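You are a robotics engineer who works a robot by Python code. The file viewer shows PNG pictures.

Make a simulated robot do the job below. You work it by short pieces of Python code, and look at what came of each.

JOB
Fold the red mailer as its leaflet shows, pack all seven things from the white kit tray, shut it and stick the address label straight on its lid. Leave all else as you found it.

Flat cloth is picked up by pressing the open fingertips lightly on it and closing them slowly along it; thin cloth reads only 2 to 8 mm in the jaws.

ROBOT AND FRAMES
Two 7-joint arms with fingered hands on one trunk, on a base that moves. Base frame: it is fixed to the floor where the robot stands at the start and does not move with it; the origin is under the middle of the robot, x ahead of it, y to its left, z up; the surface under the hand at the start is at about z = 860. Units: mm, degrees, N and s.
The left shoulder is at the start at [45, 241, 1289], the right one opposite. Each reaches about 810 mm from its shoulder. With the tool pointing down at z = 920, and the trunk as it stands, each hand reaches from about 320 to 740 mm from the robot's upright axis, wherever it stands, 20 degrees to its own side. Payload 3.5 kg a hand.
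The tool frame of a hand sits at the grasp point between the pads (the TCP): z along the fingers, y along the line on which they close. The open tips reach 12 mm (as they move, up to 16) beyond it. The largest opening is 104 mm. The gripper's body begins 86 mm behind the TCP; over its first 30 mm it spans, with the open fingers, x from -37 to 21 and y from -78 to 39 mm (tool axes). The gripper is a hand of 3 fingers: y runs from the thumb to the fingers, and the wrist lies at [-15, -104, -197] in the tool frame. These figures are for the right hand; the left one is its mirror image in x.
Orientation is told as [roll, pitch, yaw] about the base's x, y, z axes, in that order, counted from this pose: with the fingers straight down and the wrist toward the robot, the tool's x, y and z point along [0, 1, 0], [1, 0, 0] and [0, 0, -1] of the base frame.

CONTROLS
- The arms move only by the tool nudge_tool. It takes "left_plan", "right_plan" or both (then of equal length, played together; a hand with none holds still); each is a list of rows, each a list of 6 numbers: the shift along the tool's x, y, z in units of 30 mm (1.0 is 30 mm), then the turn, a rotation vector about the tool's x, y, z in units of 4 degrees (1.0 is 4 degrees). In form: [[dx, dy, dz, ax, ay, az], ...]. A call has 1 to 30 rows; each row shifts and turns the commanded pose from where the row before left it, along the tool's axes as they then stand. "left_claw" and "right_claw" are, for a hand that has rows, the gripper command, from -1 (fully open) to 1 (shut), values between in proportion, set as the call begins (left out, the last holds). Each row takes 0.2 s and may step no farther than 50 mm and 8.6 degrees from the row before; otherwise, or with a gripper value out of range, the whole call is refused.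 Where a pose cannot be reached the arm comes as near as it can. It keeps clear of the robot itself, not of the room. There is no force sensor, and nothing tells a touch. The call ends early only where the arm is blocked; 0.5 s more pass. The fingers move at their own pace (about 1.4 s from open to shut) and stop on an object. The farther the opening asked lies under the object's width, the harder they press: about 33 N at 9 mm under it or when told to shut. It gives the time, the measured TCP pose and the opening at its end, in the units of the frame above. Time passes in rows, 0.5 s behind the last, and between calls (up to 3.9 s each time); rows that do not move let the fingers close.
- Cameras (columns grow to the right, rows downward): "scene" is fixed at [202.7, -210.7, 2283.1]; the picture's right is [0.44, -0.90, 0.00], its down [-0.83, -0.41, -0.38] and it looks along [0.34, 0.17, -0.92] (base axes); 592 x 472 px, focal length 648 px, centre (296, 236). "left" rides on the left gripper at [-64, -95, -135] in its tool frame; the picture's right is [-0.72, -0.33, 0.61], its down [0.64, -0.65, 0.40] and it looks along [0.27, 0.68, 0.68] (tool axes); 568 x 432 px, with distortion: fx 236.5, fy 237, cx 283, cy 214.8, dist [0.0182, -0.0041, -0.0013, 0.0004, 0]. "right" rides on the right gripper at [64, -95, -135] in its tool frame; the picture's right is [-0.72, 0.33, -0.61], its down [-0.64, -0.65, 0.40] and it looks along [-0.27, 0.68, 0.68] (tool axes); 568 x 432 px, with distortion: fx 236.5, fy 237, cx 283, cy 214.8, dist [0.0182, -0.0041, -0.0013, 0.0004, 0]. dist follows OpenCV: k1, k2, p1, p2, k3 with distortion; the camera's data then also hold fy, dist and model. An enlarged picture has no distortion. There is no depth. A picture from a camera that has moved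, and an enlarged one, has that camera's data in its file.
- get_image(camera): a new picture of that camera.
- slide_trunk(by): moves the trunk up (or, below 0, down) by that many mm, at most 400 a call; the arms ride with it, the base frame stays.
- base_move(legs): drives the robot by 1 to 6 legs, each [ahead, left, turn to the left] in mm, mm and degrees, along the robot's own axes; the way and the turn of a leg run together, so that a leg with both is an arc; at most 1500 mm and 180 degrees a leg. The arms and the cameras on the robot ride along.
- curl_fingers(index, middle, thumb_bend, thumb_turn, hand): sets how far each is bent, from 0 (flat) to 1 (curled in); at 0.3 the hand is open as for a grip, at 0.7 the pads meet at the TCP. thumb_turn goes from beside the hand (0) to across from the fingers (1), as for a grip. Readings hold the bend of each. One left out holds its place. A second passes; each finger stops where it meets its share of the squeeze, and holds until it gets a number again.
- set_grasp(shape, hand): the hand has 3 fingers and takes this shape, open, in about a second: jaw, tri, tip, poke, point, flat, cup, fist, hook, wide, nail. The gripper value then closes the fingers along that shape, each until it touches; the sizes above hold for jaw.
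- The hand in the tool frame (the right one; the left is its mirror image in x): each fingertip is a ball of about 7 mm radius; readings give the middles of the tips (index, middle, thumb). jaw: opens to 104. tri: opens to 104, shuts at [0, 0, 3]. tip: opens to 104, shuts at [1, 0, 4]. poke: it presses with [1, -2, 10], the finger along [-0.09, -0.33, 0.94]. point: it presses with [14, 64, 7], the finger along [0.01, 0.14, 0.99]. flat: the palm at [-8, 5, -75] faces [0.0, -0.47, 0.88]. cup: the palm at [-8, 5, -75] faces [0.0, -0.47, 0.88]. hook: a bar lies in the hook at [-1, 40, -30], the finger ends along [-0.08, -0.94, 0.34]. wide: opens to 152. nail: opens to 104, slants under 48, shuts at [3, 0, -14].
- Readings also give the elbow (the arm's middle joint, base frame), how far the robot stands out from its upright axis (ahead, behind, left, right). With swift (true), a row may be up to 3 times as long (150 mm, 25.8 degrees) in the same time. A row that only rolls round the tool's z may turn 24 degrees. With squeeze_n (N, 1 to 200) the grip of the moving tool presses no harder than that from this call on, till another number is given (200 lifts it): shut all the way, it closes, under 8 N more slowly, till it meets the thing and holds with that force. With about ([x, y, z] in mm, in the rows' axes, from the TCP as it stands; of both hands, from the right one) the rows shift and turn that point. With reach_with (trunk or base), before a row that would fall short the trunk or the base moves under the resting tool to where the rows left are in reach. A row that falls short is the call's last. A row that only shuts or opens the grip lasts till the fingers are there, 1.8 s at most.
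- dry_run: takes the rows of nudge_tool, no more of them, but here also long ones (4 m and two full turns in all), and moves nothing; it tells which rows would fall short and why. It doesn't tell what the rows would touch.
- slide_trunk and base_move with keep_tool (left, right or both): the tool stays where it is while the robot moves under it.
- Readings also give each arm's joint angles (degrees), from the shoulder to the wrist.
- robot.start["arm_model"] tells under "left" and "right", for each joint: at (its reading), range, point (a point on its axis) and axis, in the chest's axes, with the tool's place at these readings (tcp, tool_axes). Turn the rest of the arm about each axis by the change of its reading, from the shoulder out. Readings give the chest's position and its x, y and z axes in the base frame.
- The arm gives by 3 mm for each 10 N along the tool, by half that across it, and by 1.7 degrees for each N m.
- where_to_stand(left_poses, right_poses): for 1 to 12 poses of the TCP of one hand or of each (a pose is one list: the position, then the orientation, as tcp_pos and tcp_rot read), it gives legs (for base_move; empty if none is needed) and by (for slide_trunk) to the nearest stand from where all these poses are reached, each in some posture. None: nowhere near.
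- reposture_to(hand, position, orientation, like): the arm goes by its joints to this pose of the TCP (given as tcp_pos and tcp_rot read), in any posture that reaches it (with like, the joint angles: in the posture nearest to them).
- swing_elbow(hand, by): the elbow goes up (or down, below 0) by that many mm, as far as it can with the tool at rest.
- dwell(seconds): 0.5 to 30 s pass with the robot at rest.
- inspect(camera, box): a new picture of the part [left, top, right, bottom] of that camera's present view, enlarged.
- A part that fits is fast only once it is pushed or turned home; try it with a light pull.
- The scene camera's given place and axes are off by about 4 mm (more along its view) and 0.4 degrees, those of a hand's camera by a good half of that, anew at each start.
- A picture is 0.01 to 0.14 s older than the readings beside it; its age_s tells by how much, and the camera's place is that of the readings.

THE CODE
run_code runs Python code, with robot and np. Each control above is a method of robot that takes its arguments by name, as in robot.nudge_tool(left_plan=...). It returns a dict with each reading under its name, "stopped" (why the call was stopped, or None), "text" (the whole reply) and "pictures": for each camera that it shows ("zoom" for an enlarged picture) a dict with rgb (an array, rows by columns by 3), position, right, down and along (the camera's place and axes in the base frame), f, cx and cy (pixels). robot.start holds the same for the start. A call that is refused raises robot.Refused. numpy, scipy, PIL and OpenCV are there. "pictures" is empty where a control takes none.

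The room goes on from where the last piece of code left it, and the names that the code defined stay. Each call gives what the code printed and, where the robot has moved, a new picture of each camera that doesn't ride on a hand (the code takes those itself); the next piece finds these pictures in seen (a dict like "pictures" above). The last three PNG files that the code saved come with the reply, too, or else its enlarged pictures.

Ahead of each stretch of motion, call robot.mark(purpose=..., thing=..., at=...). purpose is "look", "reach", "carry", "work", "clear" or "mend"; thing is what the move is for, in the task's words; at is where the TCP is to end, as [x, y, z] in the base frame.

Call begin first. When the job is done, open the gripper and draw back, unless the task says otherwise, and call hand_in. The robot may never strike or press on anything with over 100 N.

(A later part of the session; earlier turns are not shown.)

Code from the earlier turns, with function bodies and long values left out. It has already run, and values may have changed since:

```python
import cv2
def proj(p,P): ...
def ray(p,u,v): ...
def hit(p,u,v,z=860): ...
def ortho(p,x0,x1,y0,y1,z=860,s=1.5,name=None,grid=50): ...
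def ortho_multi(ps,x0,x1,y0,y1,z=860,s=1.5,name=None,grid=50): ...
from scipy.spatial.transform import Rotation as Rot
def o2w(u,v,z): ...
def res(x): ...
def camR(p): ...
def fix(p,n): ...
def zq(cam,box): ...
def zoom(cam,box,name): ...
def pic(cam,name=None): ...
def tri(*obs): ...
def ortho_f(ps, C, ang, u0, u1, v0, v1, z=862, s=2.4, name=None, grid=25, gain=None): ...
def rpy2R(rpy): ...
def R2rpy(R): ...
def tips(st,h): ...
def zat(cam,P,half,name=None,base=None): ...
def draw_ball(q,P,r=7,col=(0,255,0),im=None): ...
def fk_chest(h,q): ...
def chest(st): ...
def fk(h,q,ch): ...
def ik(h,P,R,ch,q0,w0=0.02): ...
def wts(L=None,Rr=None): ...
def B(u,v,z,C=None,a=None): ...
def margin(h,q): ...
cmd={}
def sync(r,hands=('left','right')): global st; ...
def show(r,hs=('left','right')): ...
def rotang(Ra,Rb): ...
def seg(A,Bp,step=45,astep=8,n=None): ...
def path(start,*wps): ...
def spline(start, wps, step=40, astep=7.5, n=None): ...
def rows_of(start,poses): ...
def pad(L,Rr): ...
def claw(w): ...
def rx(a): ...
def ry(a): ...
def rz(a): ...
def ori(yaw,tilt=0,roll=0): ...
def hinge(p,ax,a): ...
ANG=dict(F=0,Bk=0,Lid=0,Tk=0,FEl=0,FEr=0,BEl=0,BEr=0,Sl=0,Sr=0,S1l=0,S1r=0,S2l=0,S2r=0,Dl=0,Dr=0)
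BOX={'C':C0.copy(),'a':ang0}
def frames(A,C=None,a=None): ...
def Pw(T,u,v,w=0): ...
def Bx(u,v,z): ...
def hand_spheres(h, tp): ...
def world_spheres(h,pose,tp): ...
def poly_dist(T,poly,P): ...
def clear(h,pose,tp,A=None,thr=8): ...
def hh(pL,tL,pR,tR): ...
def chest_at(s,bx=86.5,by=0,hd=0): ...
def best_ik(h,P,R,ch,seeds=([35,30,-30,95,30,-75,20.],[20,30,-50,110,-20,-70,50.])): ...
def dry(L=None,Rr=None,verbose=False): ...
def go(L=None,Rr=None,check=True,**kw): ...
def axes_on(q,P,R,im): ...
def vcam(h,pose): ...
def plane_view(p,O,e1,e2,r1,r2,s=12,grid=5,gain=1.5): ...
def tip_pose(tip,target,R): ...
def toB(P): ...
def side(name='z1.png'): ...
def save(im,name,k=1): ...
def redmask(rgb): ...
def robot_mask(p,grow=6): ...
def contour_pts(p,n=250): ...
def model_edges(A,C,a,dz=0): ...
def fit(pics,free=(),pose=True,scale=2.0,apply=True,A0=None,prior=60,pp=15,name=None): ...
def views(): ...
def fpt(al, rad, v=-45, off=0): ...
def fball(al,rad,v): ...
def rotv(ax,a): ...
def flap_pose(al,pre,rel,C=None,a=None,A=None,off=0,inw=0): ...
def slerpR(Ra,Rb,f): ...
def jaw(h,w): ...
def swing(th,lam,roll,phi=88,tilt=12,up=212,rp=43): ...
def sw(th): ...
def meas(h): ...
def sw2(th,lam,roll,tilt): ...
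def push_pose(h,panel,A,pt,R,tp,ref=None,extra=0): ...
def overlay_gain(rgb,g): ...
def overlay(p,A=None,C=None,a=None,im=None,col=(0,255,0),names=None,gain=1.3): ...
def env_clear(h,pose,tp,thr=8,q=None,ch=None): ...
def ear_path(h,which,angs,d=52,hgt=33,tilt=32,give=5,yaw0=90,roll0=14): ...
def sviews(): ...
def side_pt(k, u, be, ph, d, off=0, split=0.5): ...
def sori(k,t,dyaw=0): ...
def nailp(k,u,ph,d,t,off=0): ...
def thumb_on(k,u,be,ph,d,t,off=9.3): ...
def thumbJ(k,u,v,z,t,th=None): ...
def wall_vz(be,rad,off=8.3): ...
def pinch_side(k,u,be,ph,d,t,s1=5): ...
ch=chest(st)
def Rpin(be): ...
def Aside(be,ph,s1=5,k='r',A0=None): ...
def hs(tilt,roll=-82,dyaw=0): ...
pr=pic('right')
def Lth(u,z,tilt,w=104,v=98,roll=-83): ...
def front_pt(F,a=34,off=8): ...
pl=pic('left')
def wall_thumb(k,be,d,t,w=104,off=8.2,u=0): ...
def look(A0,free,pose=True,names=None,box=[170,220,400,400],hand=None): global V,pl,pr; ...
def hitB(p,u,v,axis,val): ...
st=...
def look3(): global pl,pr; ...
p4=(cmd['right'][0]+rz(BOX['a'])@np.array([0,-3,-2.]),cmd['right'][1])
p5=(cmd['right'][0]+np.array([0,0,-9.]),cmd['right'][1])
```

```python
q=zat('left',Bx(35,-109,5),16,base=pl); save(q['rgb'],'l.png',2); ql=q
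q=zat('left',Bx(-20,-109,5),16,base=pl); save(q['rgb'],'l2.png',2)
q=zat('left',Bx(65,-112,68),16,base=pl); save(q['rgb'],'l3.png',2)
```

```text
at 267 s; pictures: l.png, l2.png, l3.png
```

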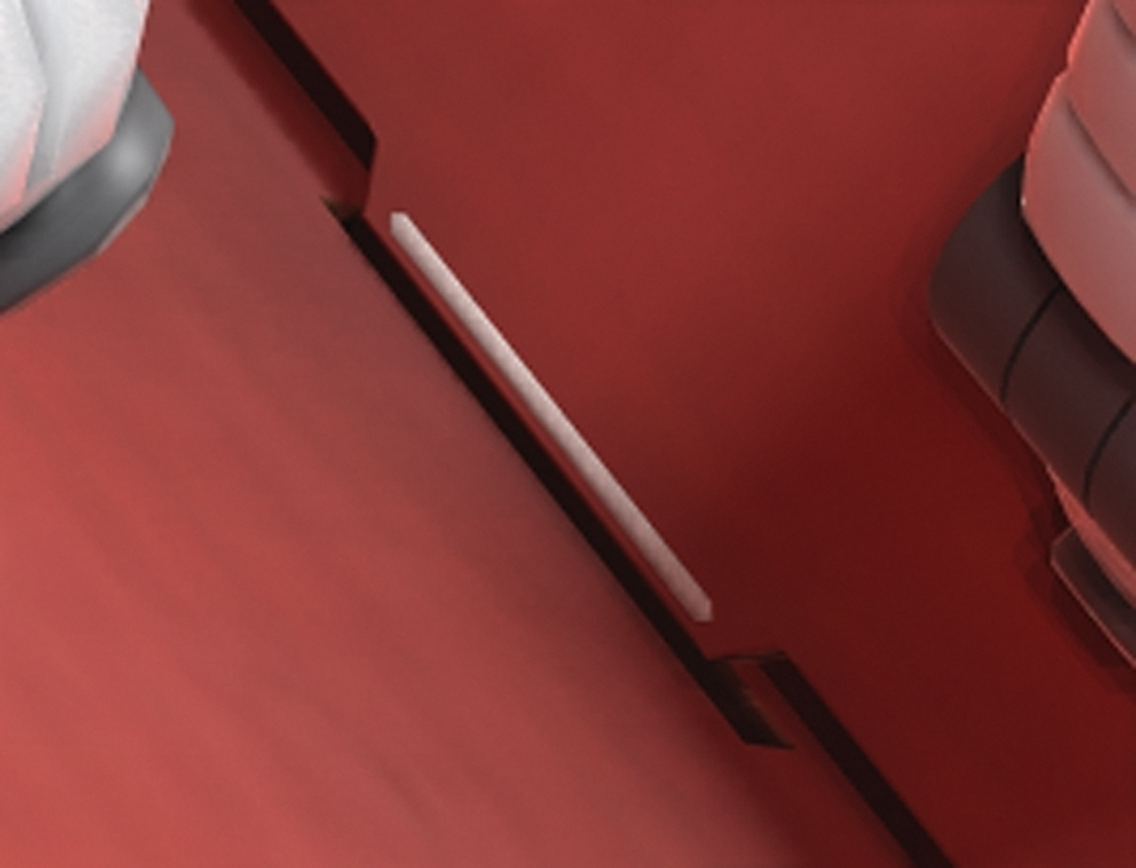

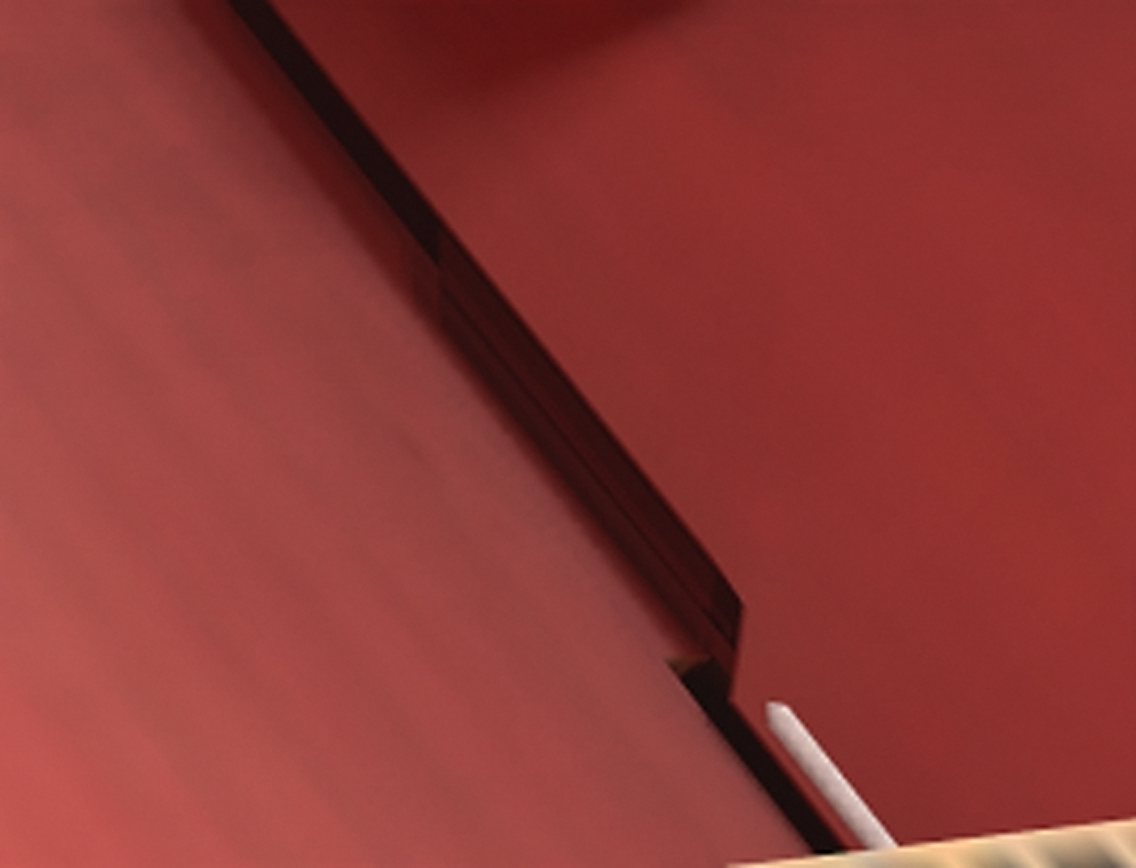

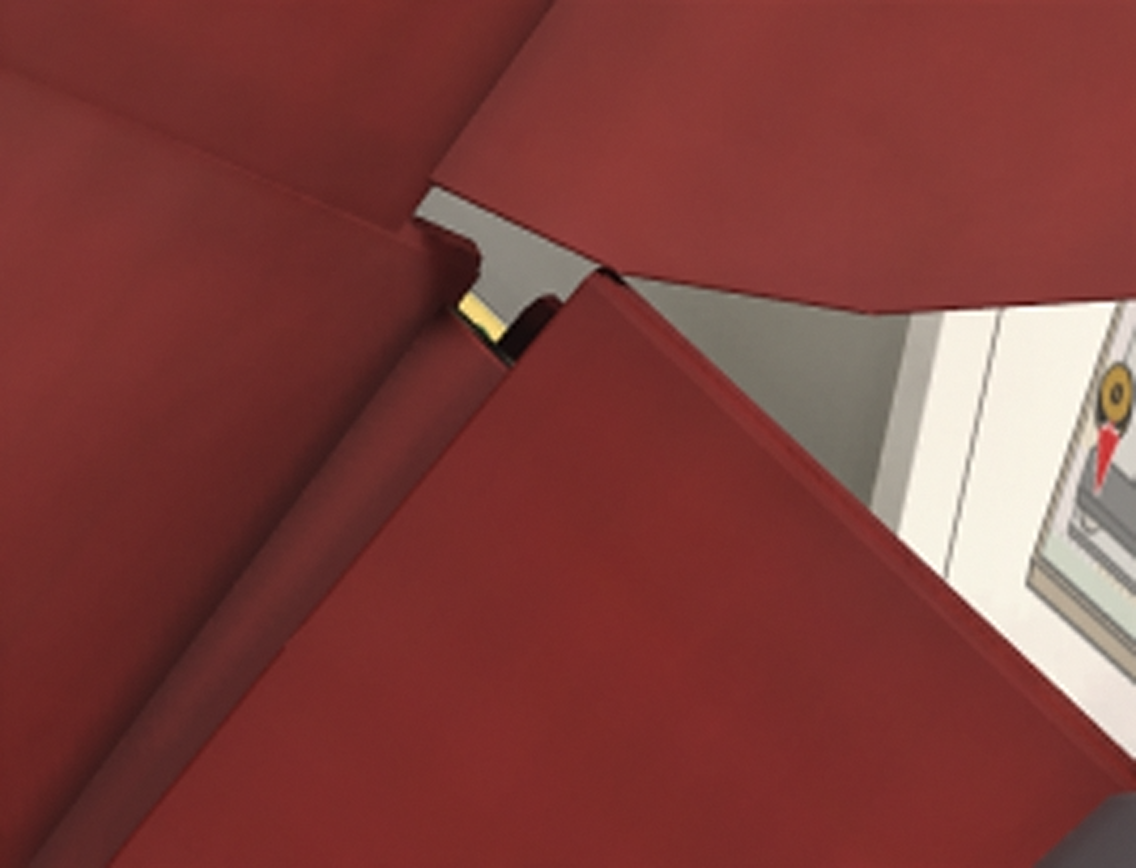

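```python
P=Bx(39.5,-107.3,2.2); p0=np.array(proj(ql,P))*2
J=np.array([np.array(proj(ql,Bx(39.5+a,-107.3+b,2.2+c)))*2-p0 for a,b,c in ((1,0,0),(0,1,0),(0,0,1))]).T
print(p0,J.round(1))
off=np.array([541-537,437-470.]); print('dv,dz of tab lower inner edge from slot inner edge',np.linalg.solve(J[:,1:],off).round(1))
print('slot len',694/np.linalg.norm(J[:,0]),'tab',568/np.linalg.norm(J[:,0]))
V=[zq('scene',[160,180,310,340]),zq('scene',[270,205,410,385])]
A0=dict(ANG); A0.update(Sr=92,S1r=45,S2r=133,Dr=75)
A,_,_=fit(V,['F','Bk','FEl','BEl','Dr','Lid'],A0=A0)
q=zq('scene',[190,190,400,380]); save(overlay(q,A),'s.png',2)
q=zat('left',Bx(0,-110,90),75); save(q['rgb'],'l.png',2)
save(pic('right')['rgb'],'r.png',2)
```

```text
[475.45 412.48] [[-13.4 -11.4  13.5]
 [-17.2  -1.6 -15.4]]
dv,dz of tab lower inner edge from slot inner edge [1.9 1.9]
slot len 31.825516757934526 tab 26.047397000730275
fit C [567.6  31.9] a 3.8 {'F': np.float64(90.4), 'Bk': np.float64(86.2), 'FEl': np.float64(93.7), 'BEl': np.float64(92.4), 'Dr': np.float64(58.2), 'Lid': np.float64(-0.6)} med 0.43 in 0.81
at 267 s; pictures: s.png, l.png, r.png
```

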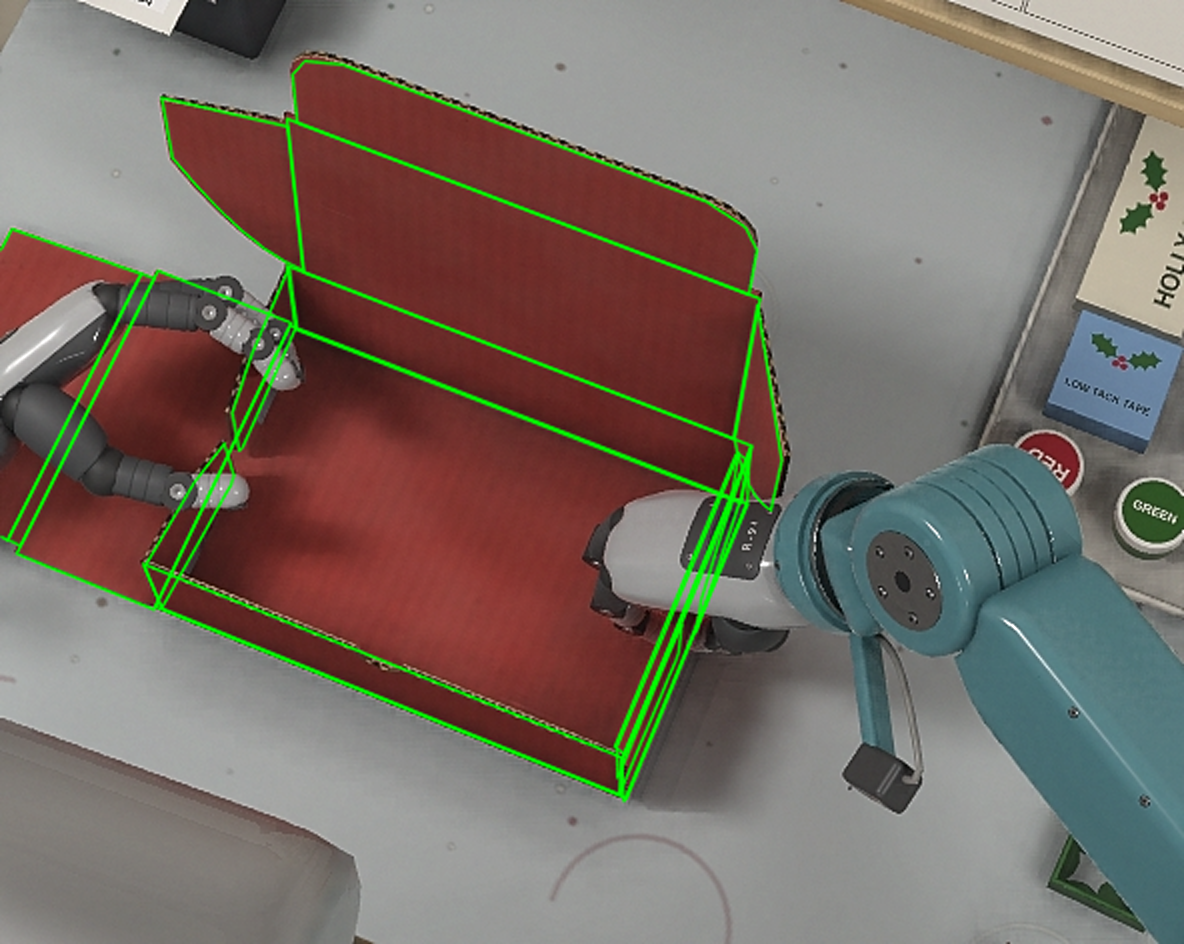

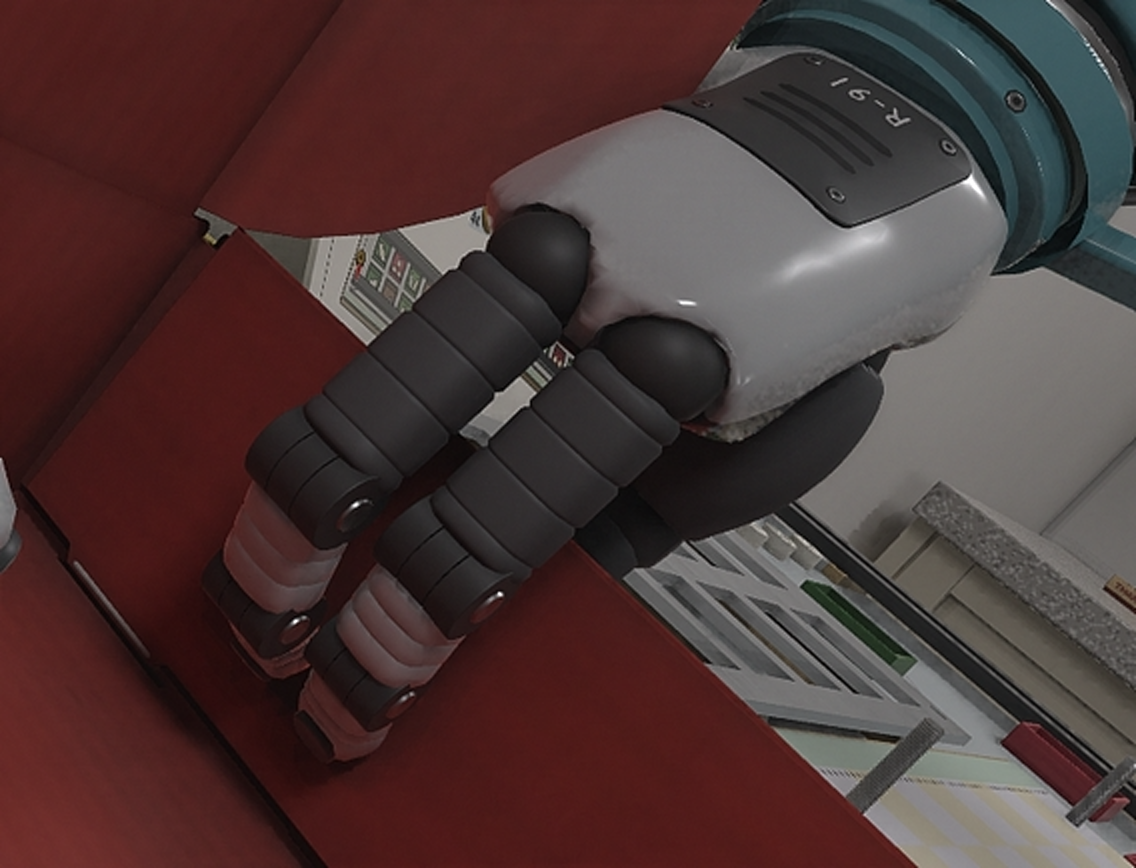

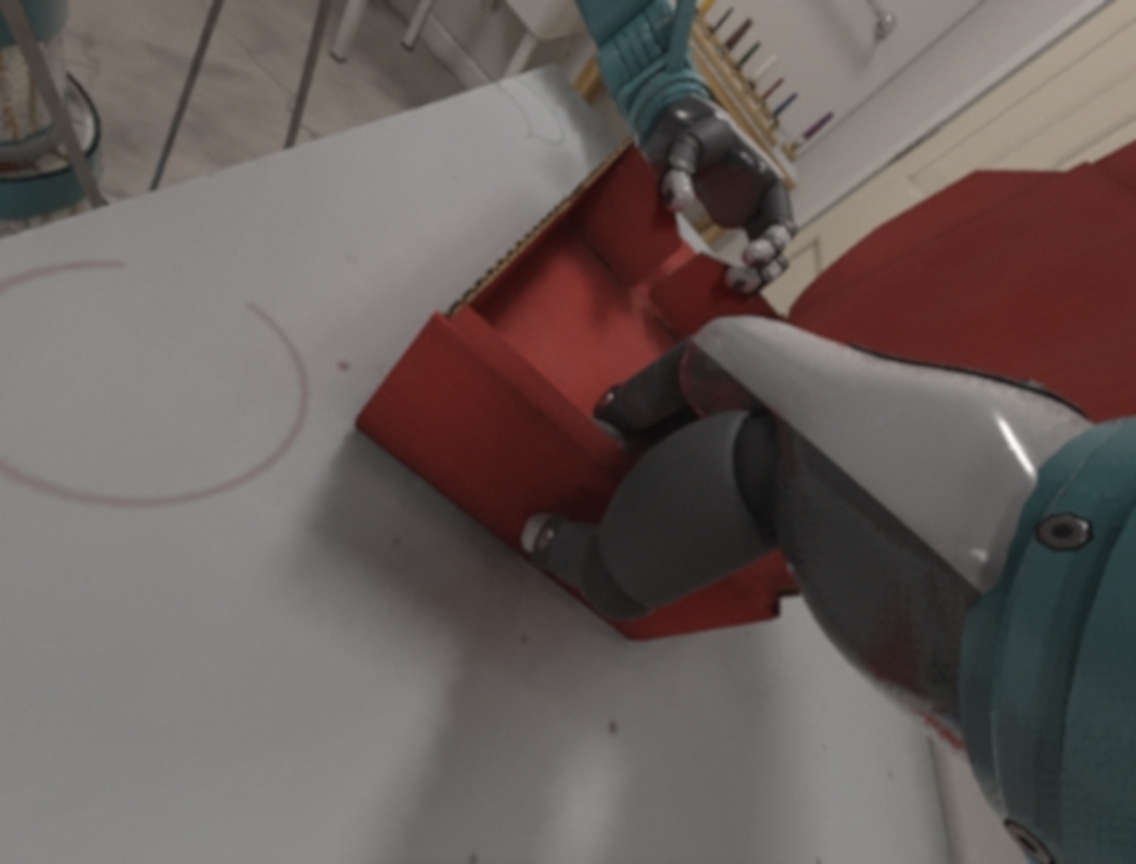

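```python
P,R=meas('left'); q=zat('scene',P+R@np.array([0,-15,-60.]),42)
def toolview(q,P,R,x0,ys,zs,k=6):
    Y,Z=np.meshgrid(np.arange(ys[0],ys[1],1/k),np.arange(zs[0],zs[1],1/k))
    W=P+np.stack([np.full(Y.shape,x0),Y,Z],-1)@R.T-q['position']
    d=W@np.array(q['along']); u=q['cx']+q['f']*(W@np.array(q['right']))/d; v=q['cy']+q['f']*(W@np.array(q['down']))/d
    im=cv2.remap(q['rgb'],u.astype(np.float32),v.astype(np.float32),cv2.INTER_CUBIC); im=np.clip(im*1.4,0,255).astype(np.uint8)
    for y in range(ys[0],ys[1],10):
        cv2.line(im,((y-ys[0])*k,0),((y-ys[0])*k,im.shape[0]),(0,255,255) if y==0 else (0,120,0),1); cv2.putText(im,str(y),((y-ys[0])*k+2,12),0,.4,(255,255,0))
    for z in range(zs[0],zs[1],10):
        cv2.line(im,(0,(z-zs[0])*k),(im.shape[1],(z-zs[0])*k),(0,255,255) if z==0 else (0,120,0),1); cv2.putText(im,str(z),(2,(z-zs[0])*k-2),0,.4,(255,255,0))
    return im
im=toolview(q,P,R,0,(-90,80),(-140,20))
for t in st['left_fingertips']: cv2.circle(im,(int((t[1]+90)*6),int((t[2]+140)*6)),42,(255,0,255),1)
save(im,'s.png'); print(R.T@((P-q['position'])/np.linalg.norm(P-q['position'])))
P,R=meas('right'); q=zat('right',P+R@np.array([0,0,-60.]),200); save(q['rgb'],'r.png',2)
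```

```text
[ 0.99  0.07 -0.12]
at 267 s; pictures: s.png, r.png
```

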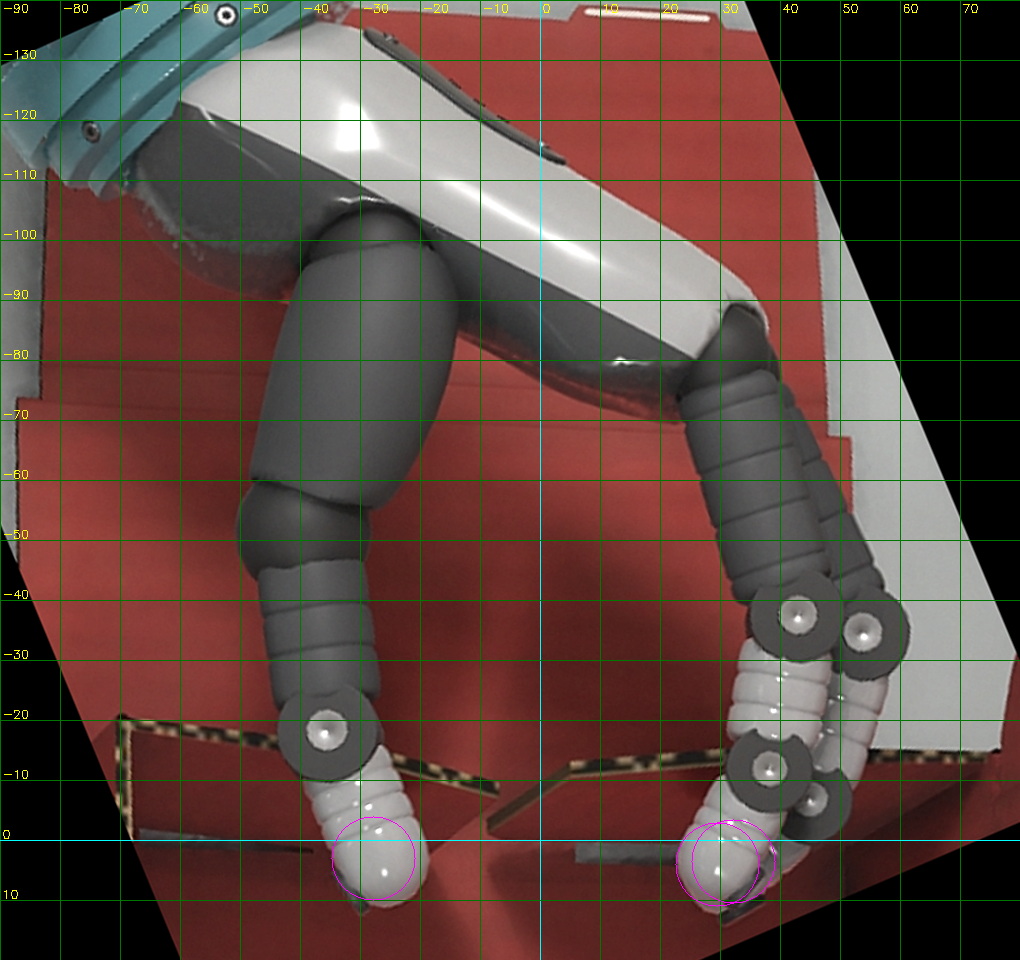

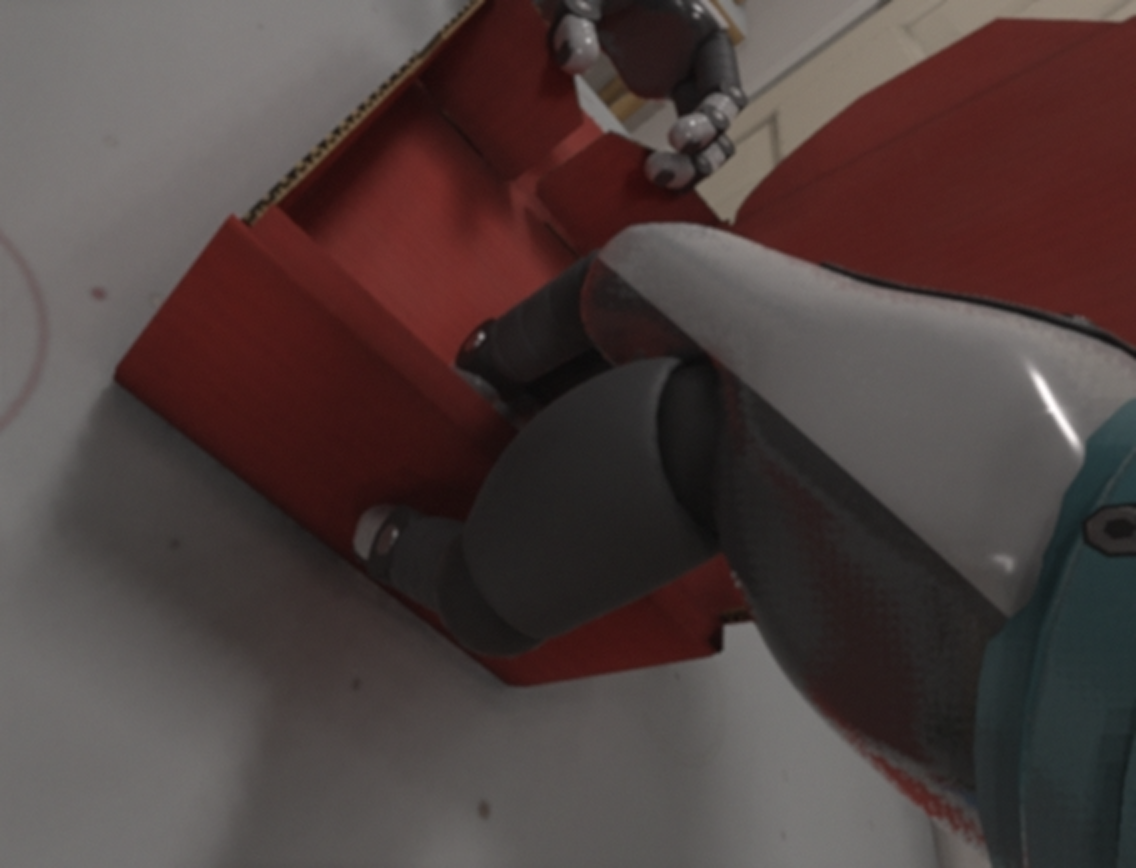

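```python
Pm,Rm=meas('right'); print(toB(Pm),toB(cmd['right'][0]))
Rc=cmd['right'][1]; ax=rz(BOX['a'])@np.array([0,1,0.])
piv=Pm+Rm@np.array([-1,0,1.])
def rolled(psi,dz=0,du=0,dv=0):
    Q=Rot.from_rotvec(-np.radians(psi)*ax).as_matrix(); R=Q@Rc
    return (piv-R@np.array([-1,0,1.])+rz(BOX['a'])@np.array([du,dv,dz]),R)
q=st['right_joint angles']; tR=st['right_fingertips']
for psi in (0,15,30,40,48,54):
    p=rolled(psi,-3); q,e=best_ik('right',p[0],p[1],ch,seeds=(q,))
    pts=[toB(p[0]+p[1]@np.array(x)).round(0) for x in ([5,0,-77],[14,0,-81],[19,0,-90],[8,33,-82])]
    print(psi,q.round(0),pts,env_clear('right',p,tR,thr=50,q=q),'|',clear('right',p,tR,thr=6))
```

```text
[   0.22 -113.29   30.  ] [   2.93 -111.96   22.  ]
0 [ 60.  40. -78. 102.  86. -55. -42.] [array([  -5., -113.,  104.]), array([ -14., -113.,  108.]), array([ -19., -113.,  117.]), array([ -8., -80., 109.])]  | FEr-tipI:3.2 FEr-tipT:0.9 BEr-tipT:0.9 Dr-wrist:-15.4 Dr-palm:-6.0 Sr-tipI:4.8 Sr-tipT:-1.3 S1r-palm:4.2 S2r-palm:4.2 S2r-tipI:-1.7 S2r-tipM:0.2 S2r-tipT:5.1
15 [ 55.  45. -77. 114.  65. -47. -35.] [array([ -25., -113.,  100.]), array([ -34., -113.,  101.]), array([ -42., -113.,  109.]), array([-29., -80., 104.])]  | FEr-tipI:3.2 FEr-tipT:0.7 BEr-tipT:1.2 Sr-tipI:4.8 Sr-tipT:-1.3 S1r-palm:3.2 S2r-palm:3.2 S2r-tipI:-1.7 S2r-tipM:0.2 S2r-tipT:5.1
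30 [ 45.  48. -74. 122.  40. -42. -29.] [array([ -43., -113.,   91.]), array([ -53., -113.,   90.]), array([ -62., -113.,   95.]), array([-48., -80.,  93.])]  | FEr-tipI:3.3 FEr-tipT:0.6 BEr-tipT:1.4 Sr-palm:2.4 Sr-tipI:4.9 Sr-tipT:-1.3 S1r-palm:-3.3 S2r-palm:-3.3 S2r-tipI:-1.7 S2r-tipM:0.2 S2r-tipT:5.1
40 [ 36.  49. -71. 125.  23. -39. -27.] [array([ -54., -113.,   82.]), array([ -63., -113.,   79.]), array([ -73., -113.,   83.]), array([-59., -80.,  84.])]  | F-palm:5.8 FEr-palm:-0.1 FEr-tipI:3.3 FEr-tipT:0.6 BEr-tipT:1.4 Sr-palm:-4.4 Sr-tipI:4.9 Sr-tipT:-1.3 S1r-palm:-10.4 S2r-palm:-10.4 S2r-tipI:-1.7 S2r-tipM:0.2 S2r-tipT:5.1
48 [ 28.  48. -67. 125.   9. -36. -25.] [array([ -61., -113.,   74.]), array([ -70., -113.,   70.]), array([ -80., -113.,   72.]), array([-66., -80.,  75.])] table-cam:48.3 | F-palm:-5.9 FEr-palm:-7.5 FEr-tipI:3.5 FEr-tipT:0.6 BEr-tipT:1.3 Sr-palm:-10.9 Sr-tipI:5.0 Sr-tipT:-1.4 S1r-palm:-17.3 S2r-palm:-17.3 S2r-tipI:-1.7 S2r-tipM:0.2 S2r-tipT:5.1
54 [ 22.  48. -64. 125.  -1. -32. -25.] [array([ -65., -113.,   67.]), array([ -74., -113.,   62.]), array([ -84., -113.,   63.]), array([-71., -80.,  67.])] brown-cam:48.4 table-cam:31.9 | F-palm:-14.6 F-finger:2.8 FEr-palm:-13.4 FEr-tipI:3.6 FEr-tipT:0.7 BEr-tipT:1.2 Sr-palm:-15.8 Sr-tipI:5.0 Sr-tipT:-1.4 S1r-palm:-22.5 S2r-palm:-22.5 S2r-tipI:-1.7 S2r-tipM:0.2 S2r-tipT:5.1
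at 267 s; pictures: none, as the robot has not moved
```

```python
Rr=[rolled(psi,dz,du=1.5,dv=0.5) for psi,dz in ((3,-8),(7,-11),(12,-14),(17,-16),(22,-17.5),(26,-18),(29,-18))]
robot.mark(purpose='work',thing='tabs of the right inner panel',at=[float(x) for x in Rr[-1][0].round()])
r=go(None,Rr,squeeze_n=12)
def look4():
    global pl,pr
    pl=pic('left'); pr=pic('right')
    a=zat('left',Bx(0,-110,45),70,base=pl); b=zat('left',Bx(35,-109,5),16,base=pl)
    save(np.hstack([a['rgb'],b['rgb']]),'l.png',1.5)
    save(pr['rgb'],'r.png',2)
    qs=zq('scene',[270,285,370,365]); save(qs['rgb'],'s.png',2)
    print([toB(t).round(1) for t in tips(st,'right')])
look4()
```

```text
t 268.7 stopped: None
right [574.2, -80.5, 876.5] [-29.4, -0.4, 94.0] err [-2.2  0.   5.1] [ 0.4 -0.4  0.2] w 15.5 jaw [0.7, 0.68, 0.65, 1.0] 
   tips [[5.8, 9.9, 3.5], [-10.9, 12.5, 2.2], [-0.4, -11.0, 1.5]] q [47.4, 47.7, -77.8, 120.3, 39.9, -39.7, -27.2] elb [388.9, -444.7, 1098.4]
[array([  -4.2, -102.7,   10.7]), array([   9.7, -100.1,   20. ]), array([   0.3, -123.6,   15.3])]
at 269 s; pictures: scene, l.png, r.png, s.png
```

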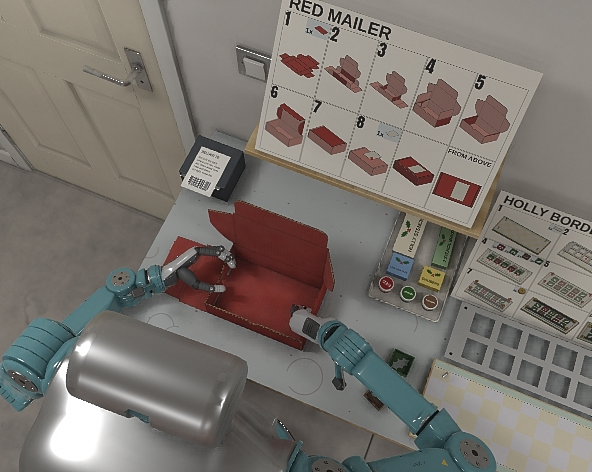

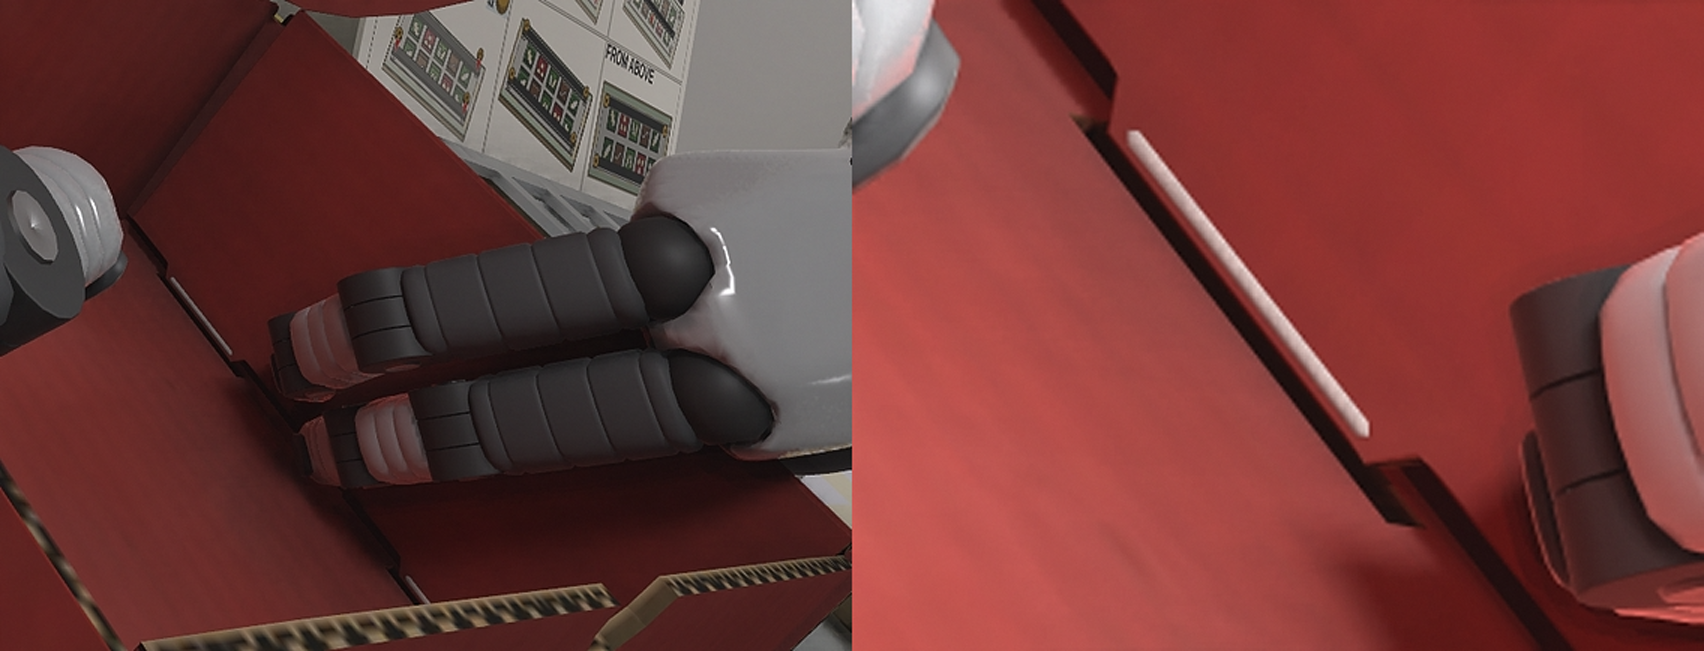

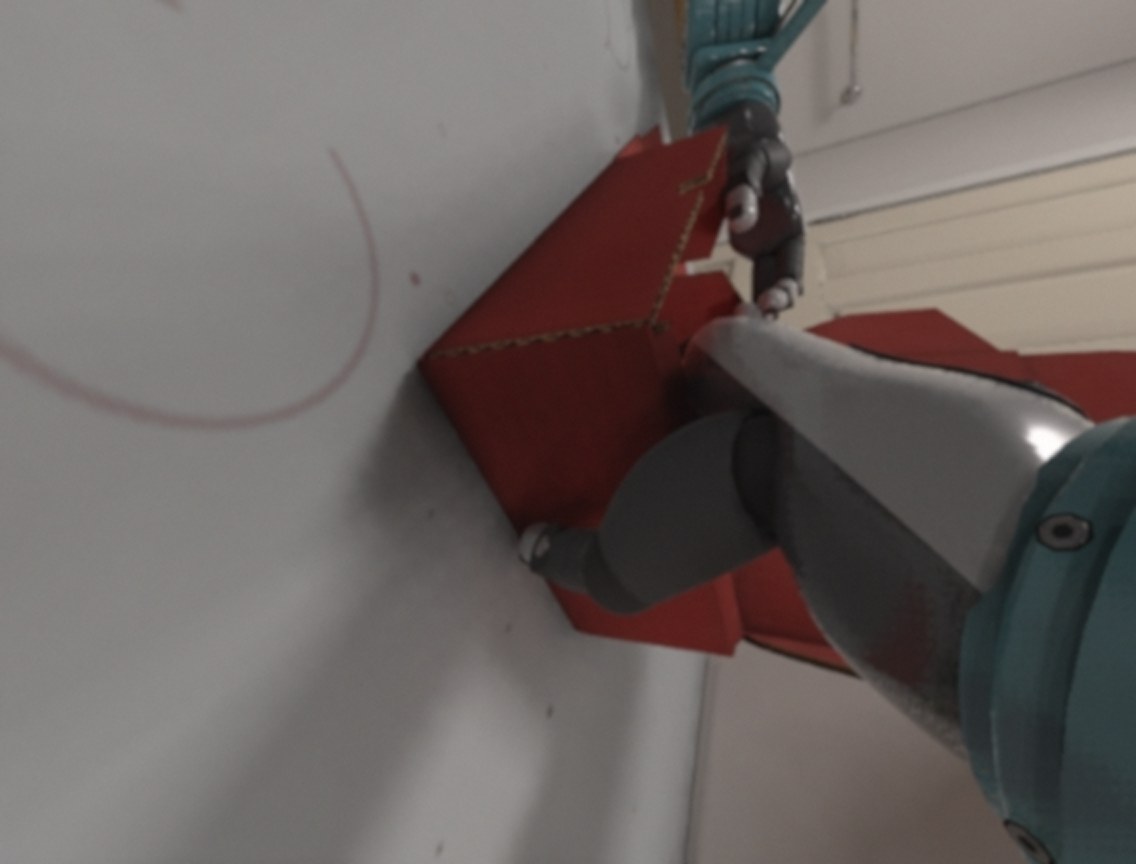

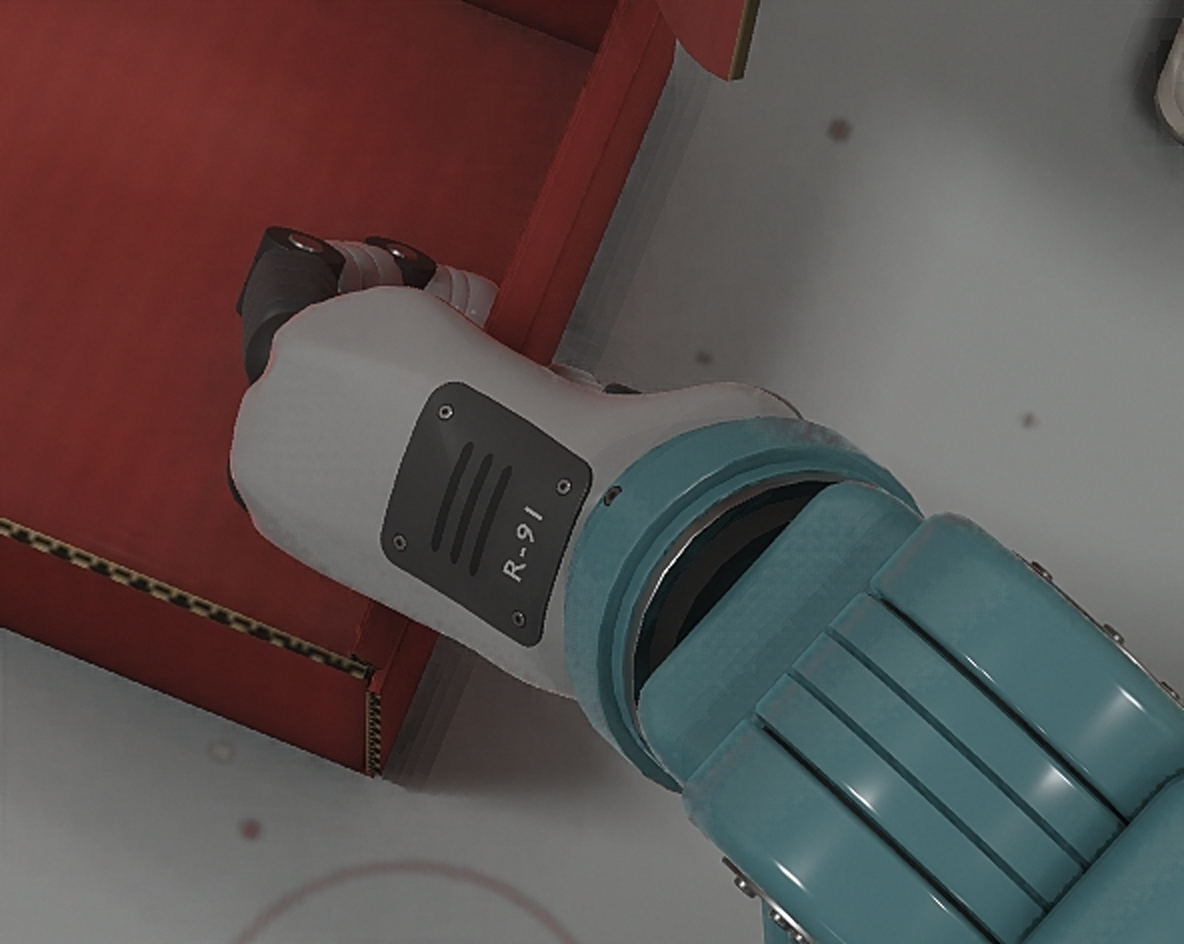

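```python
q=zat('right',Bx(-72,-113,72),40,base=pr); save(np.clip(q['rgb']*1.6,0,255).astype(np.uint8),'r.png',2)
im=plane_view(q,Bx(-71.5,0,0),-rz(BOX['a'])[:,1],np.array([0,0,1.]),(95,130),(55,90),s=24,gain=2.2); save(im,'p.png')
print(toB(q['position']))
```

```text
[-124.21 -209.78  102.42]
at 269 s; pictures: r.png, p.png
```

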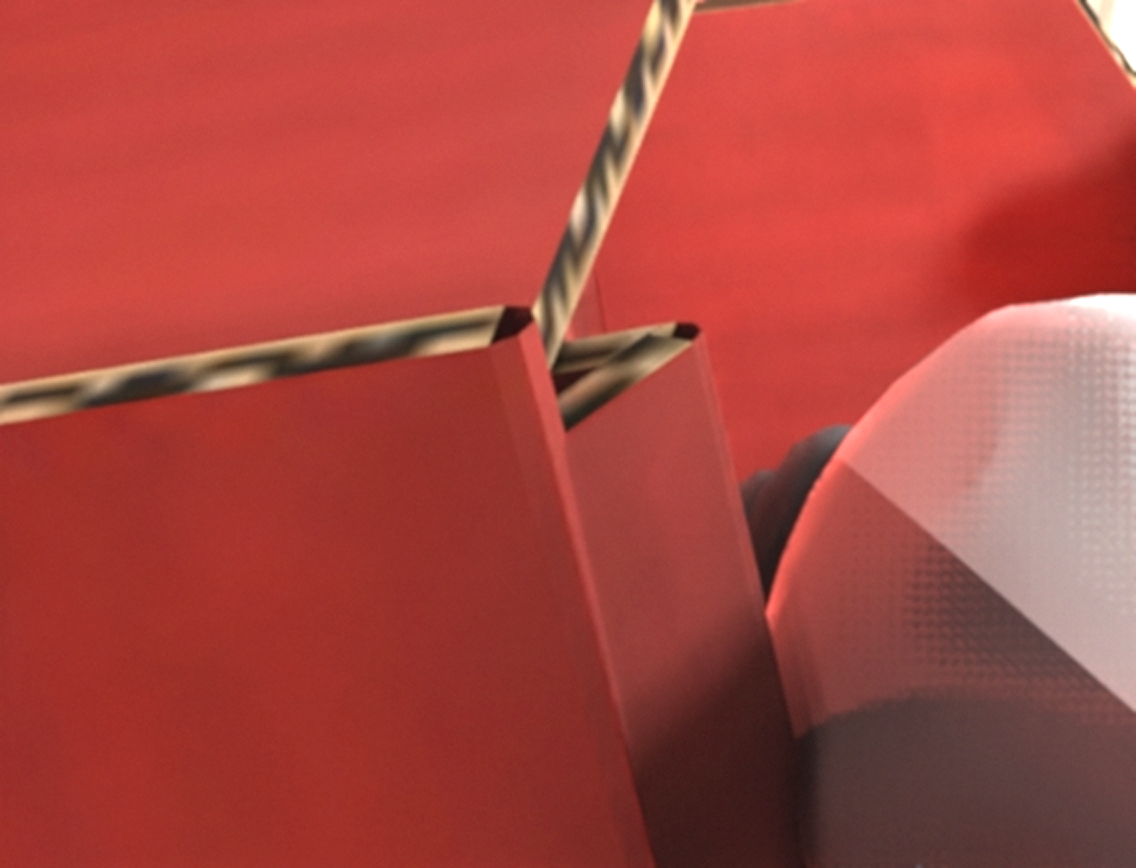

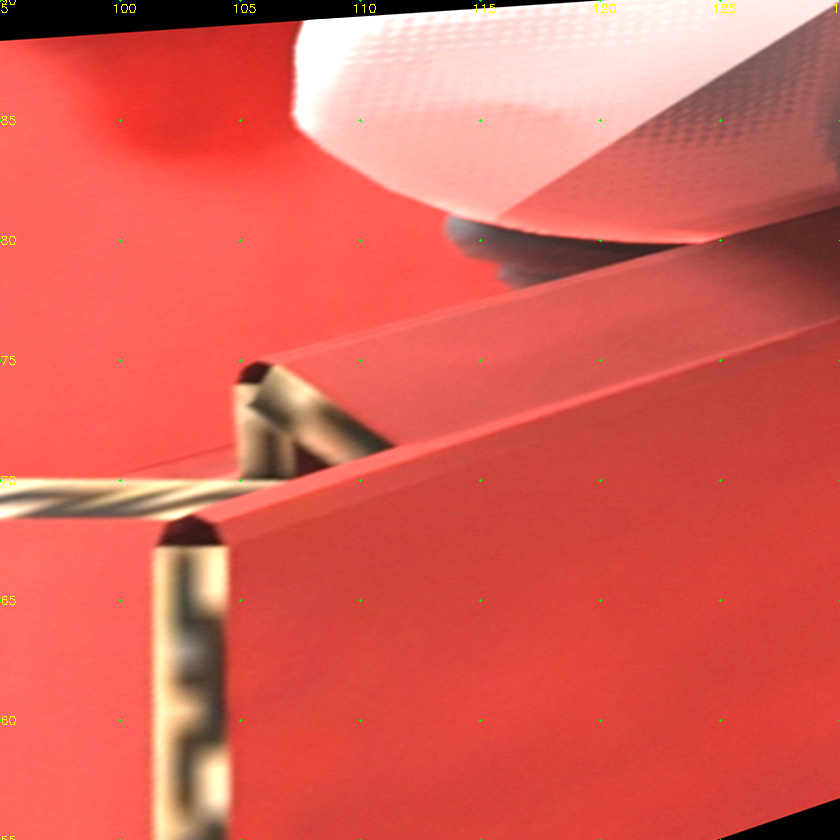

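```python
Rr=[rolled(psi,dz,du=1.5,dv=0.5) for psi,dz in ((31,-18),(33,-18.5),(35,-19.5),(37,-20.5),(39,-22),(39,-22),(39,-22))]
r=go(None,Rr)
def look5():
    look4()
    q=zat('right',Bx(-72,-113,72),40,base=pr)
    im=plane_view(q,Bx(-71.5,0,0),-rz(BOX['a'])[:,1],np.array([0,0,1.]),(95,130),(55,90),s=24,gain=2.0); save(im,'r.png')
look5()
```

```text
t 270.3 stopped: None
right [573.3, -77.8, 875.8] [-38.8, -0.8, 93.8] err [-3.1  2.7  8.7] [ 0.8  0.3 -0. ] w 13.2 jaw [0.7, 0.69, 0.66, 1.0] 
   tips [[5.5, 9.3, 2.1], [-12.1, 10.9, 1.5], [-1.2, -12.9, 1.7]] q [38.8, 48.4, -74.5, 123.0, 22.6, -36.8, -23.8] elb [361.0, -448.0, 1078.5]
[array([  -4.5, -100.5,   10.8]), array([  8.8, -99.1,  22.4]), array([   0.4, -122.8,   15. ])]
at 270 s; pictures: scene, l.png, s.png, r.png
```

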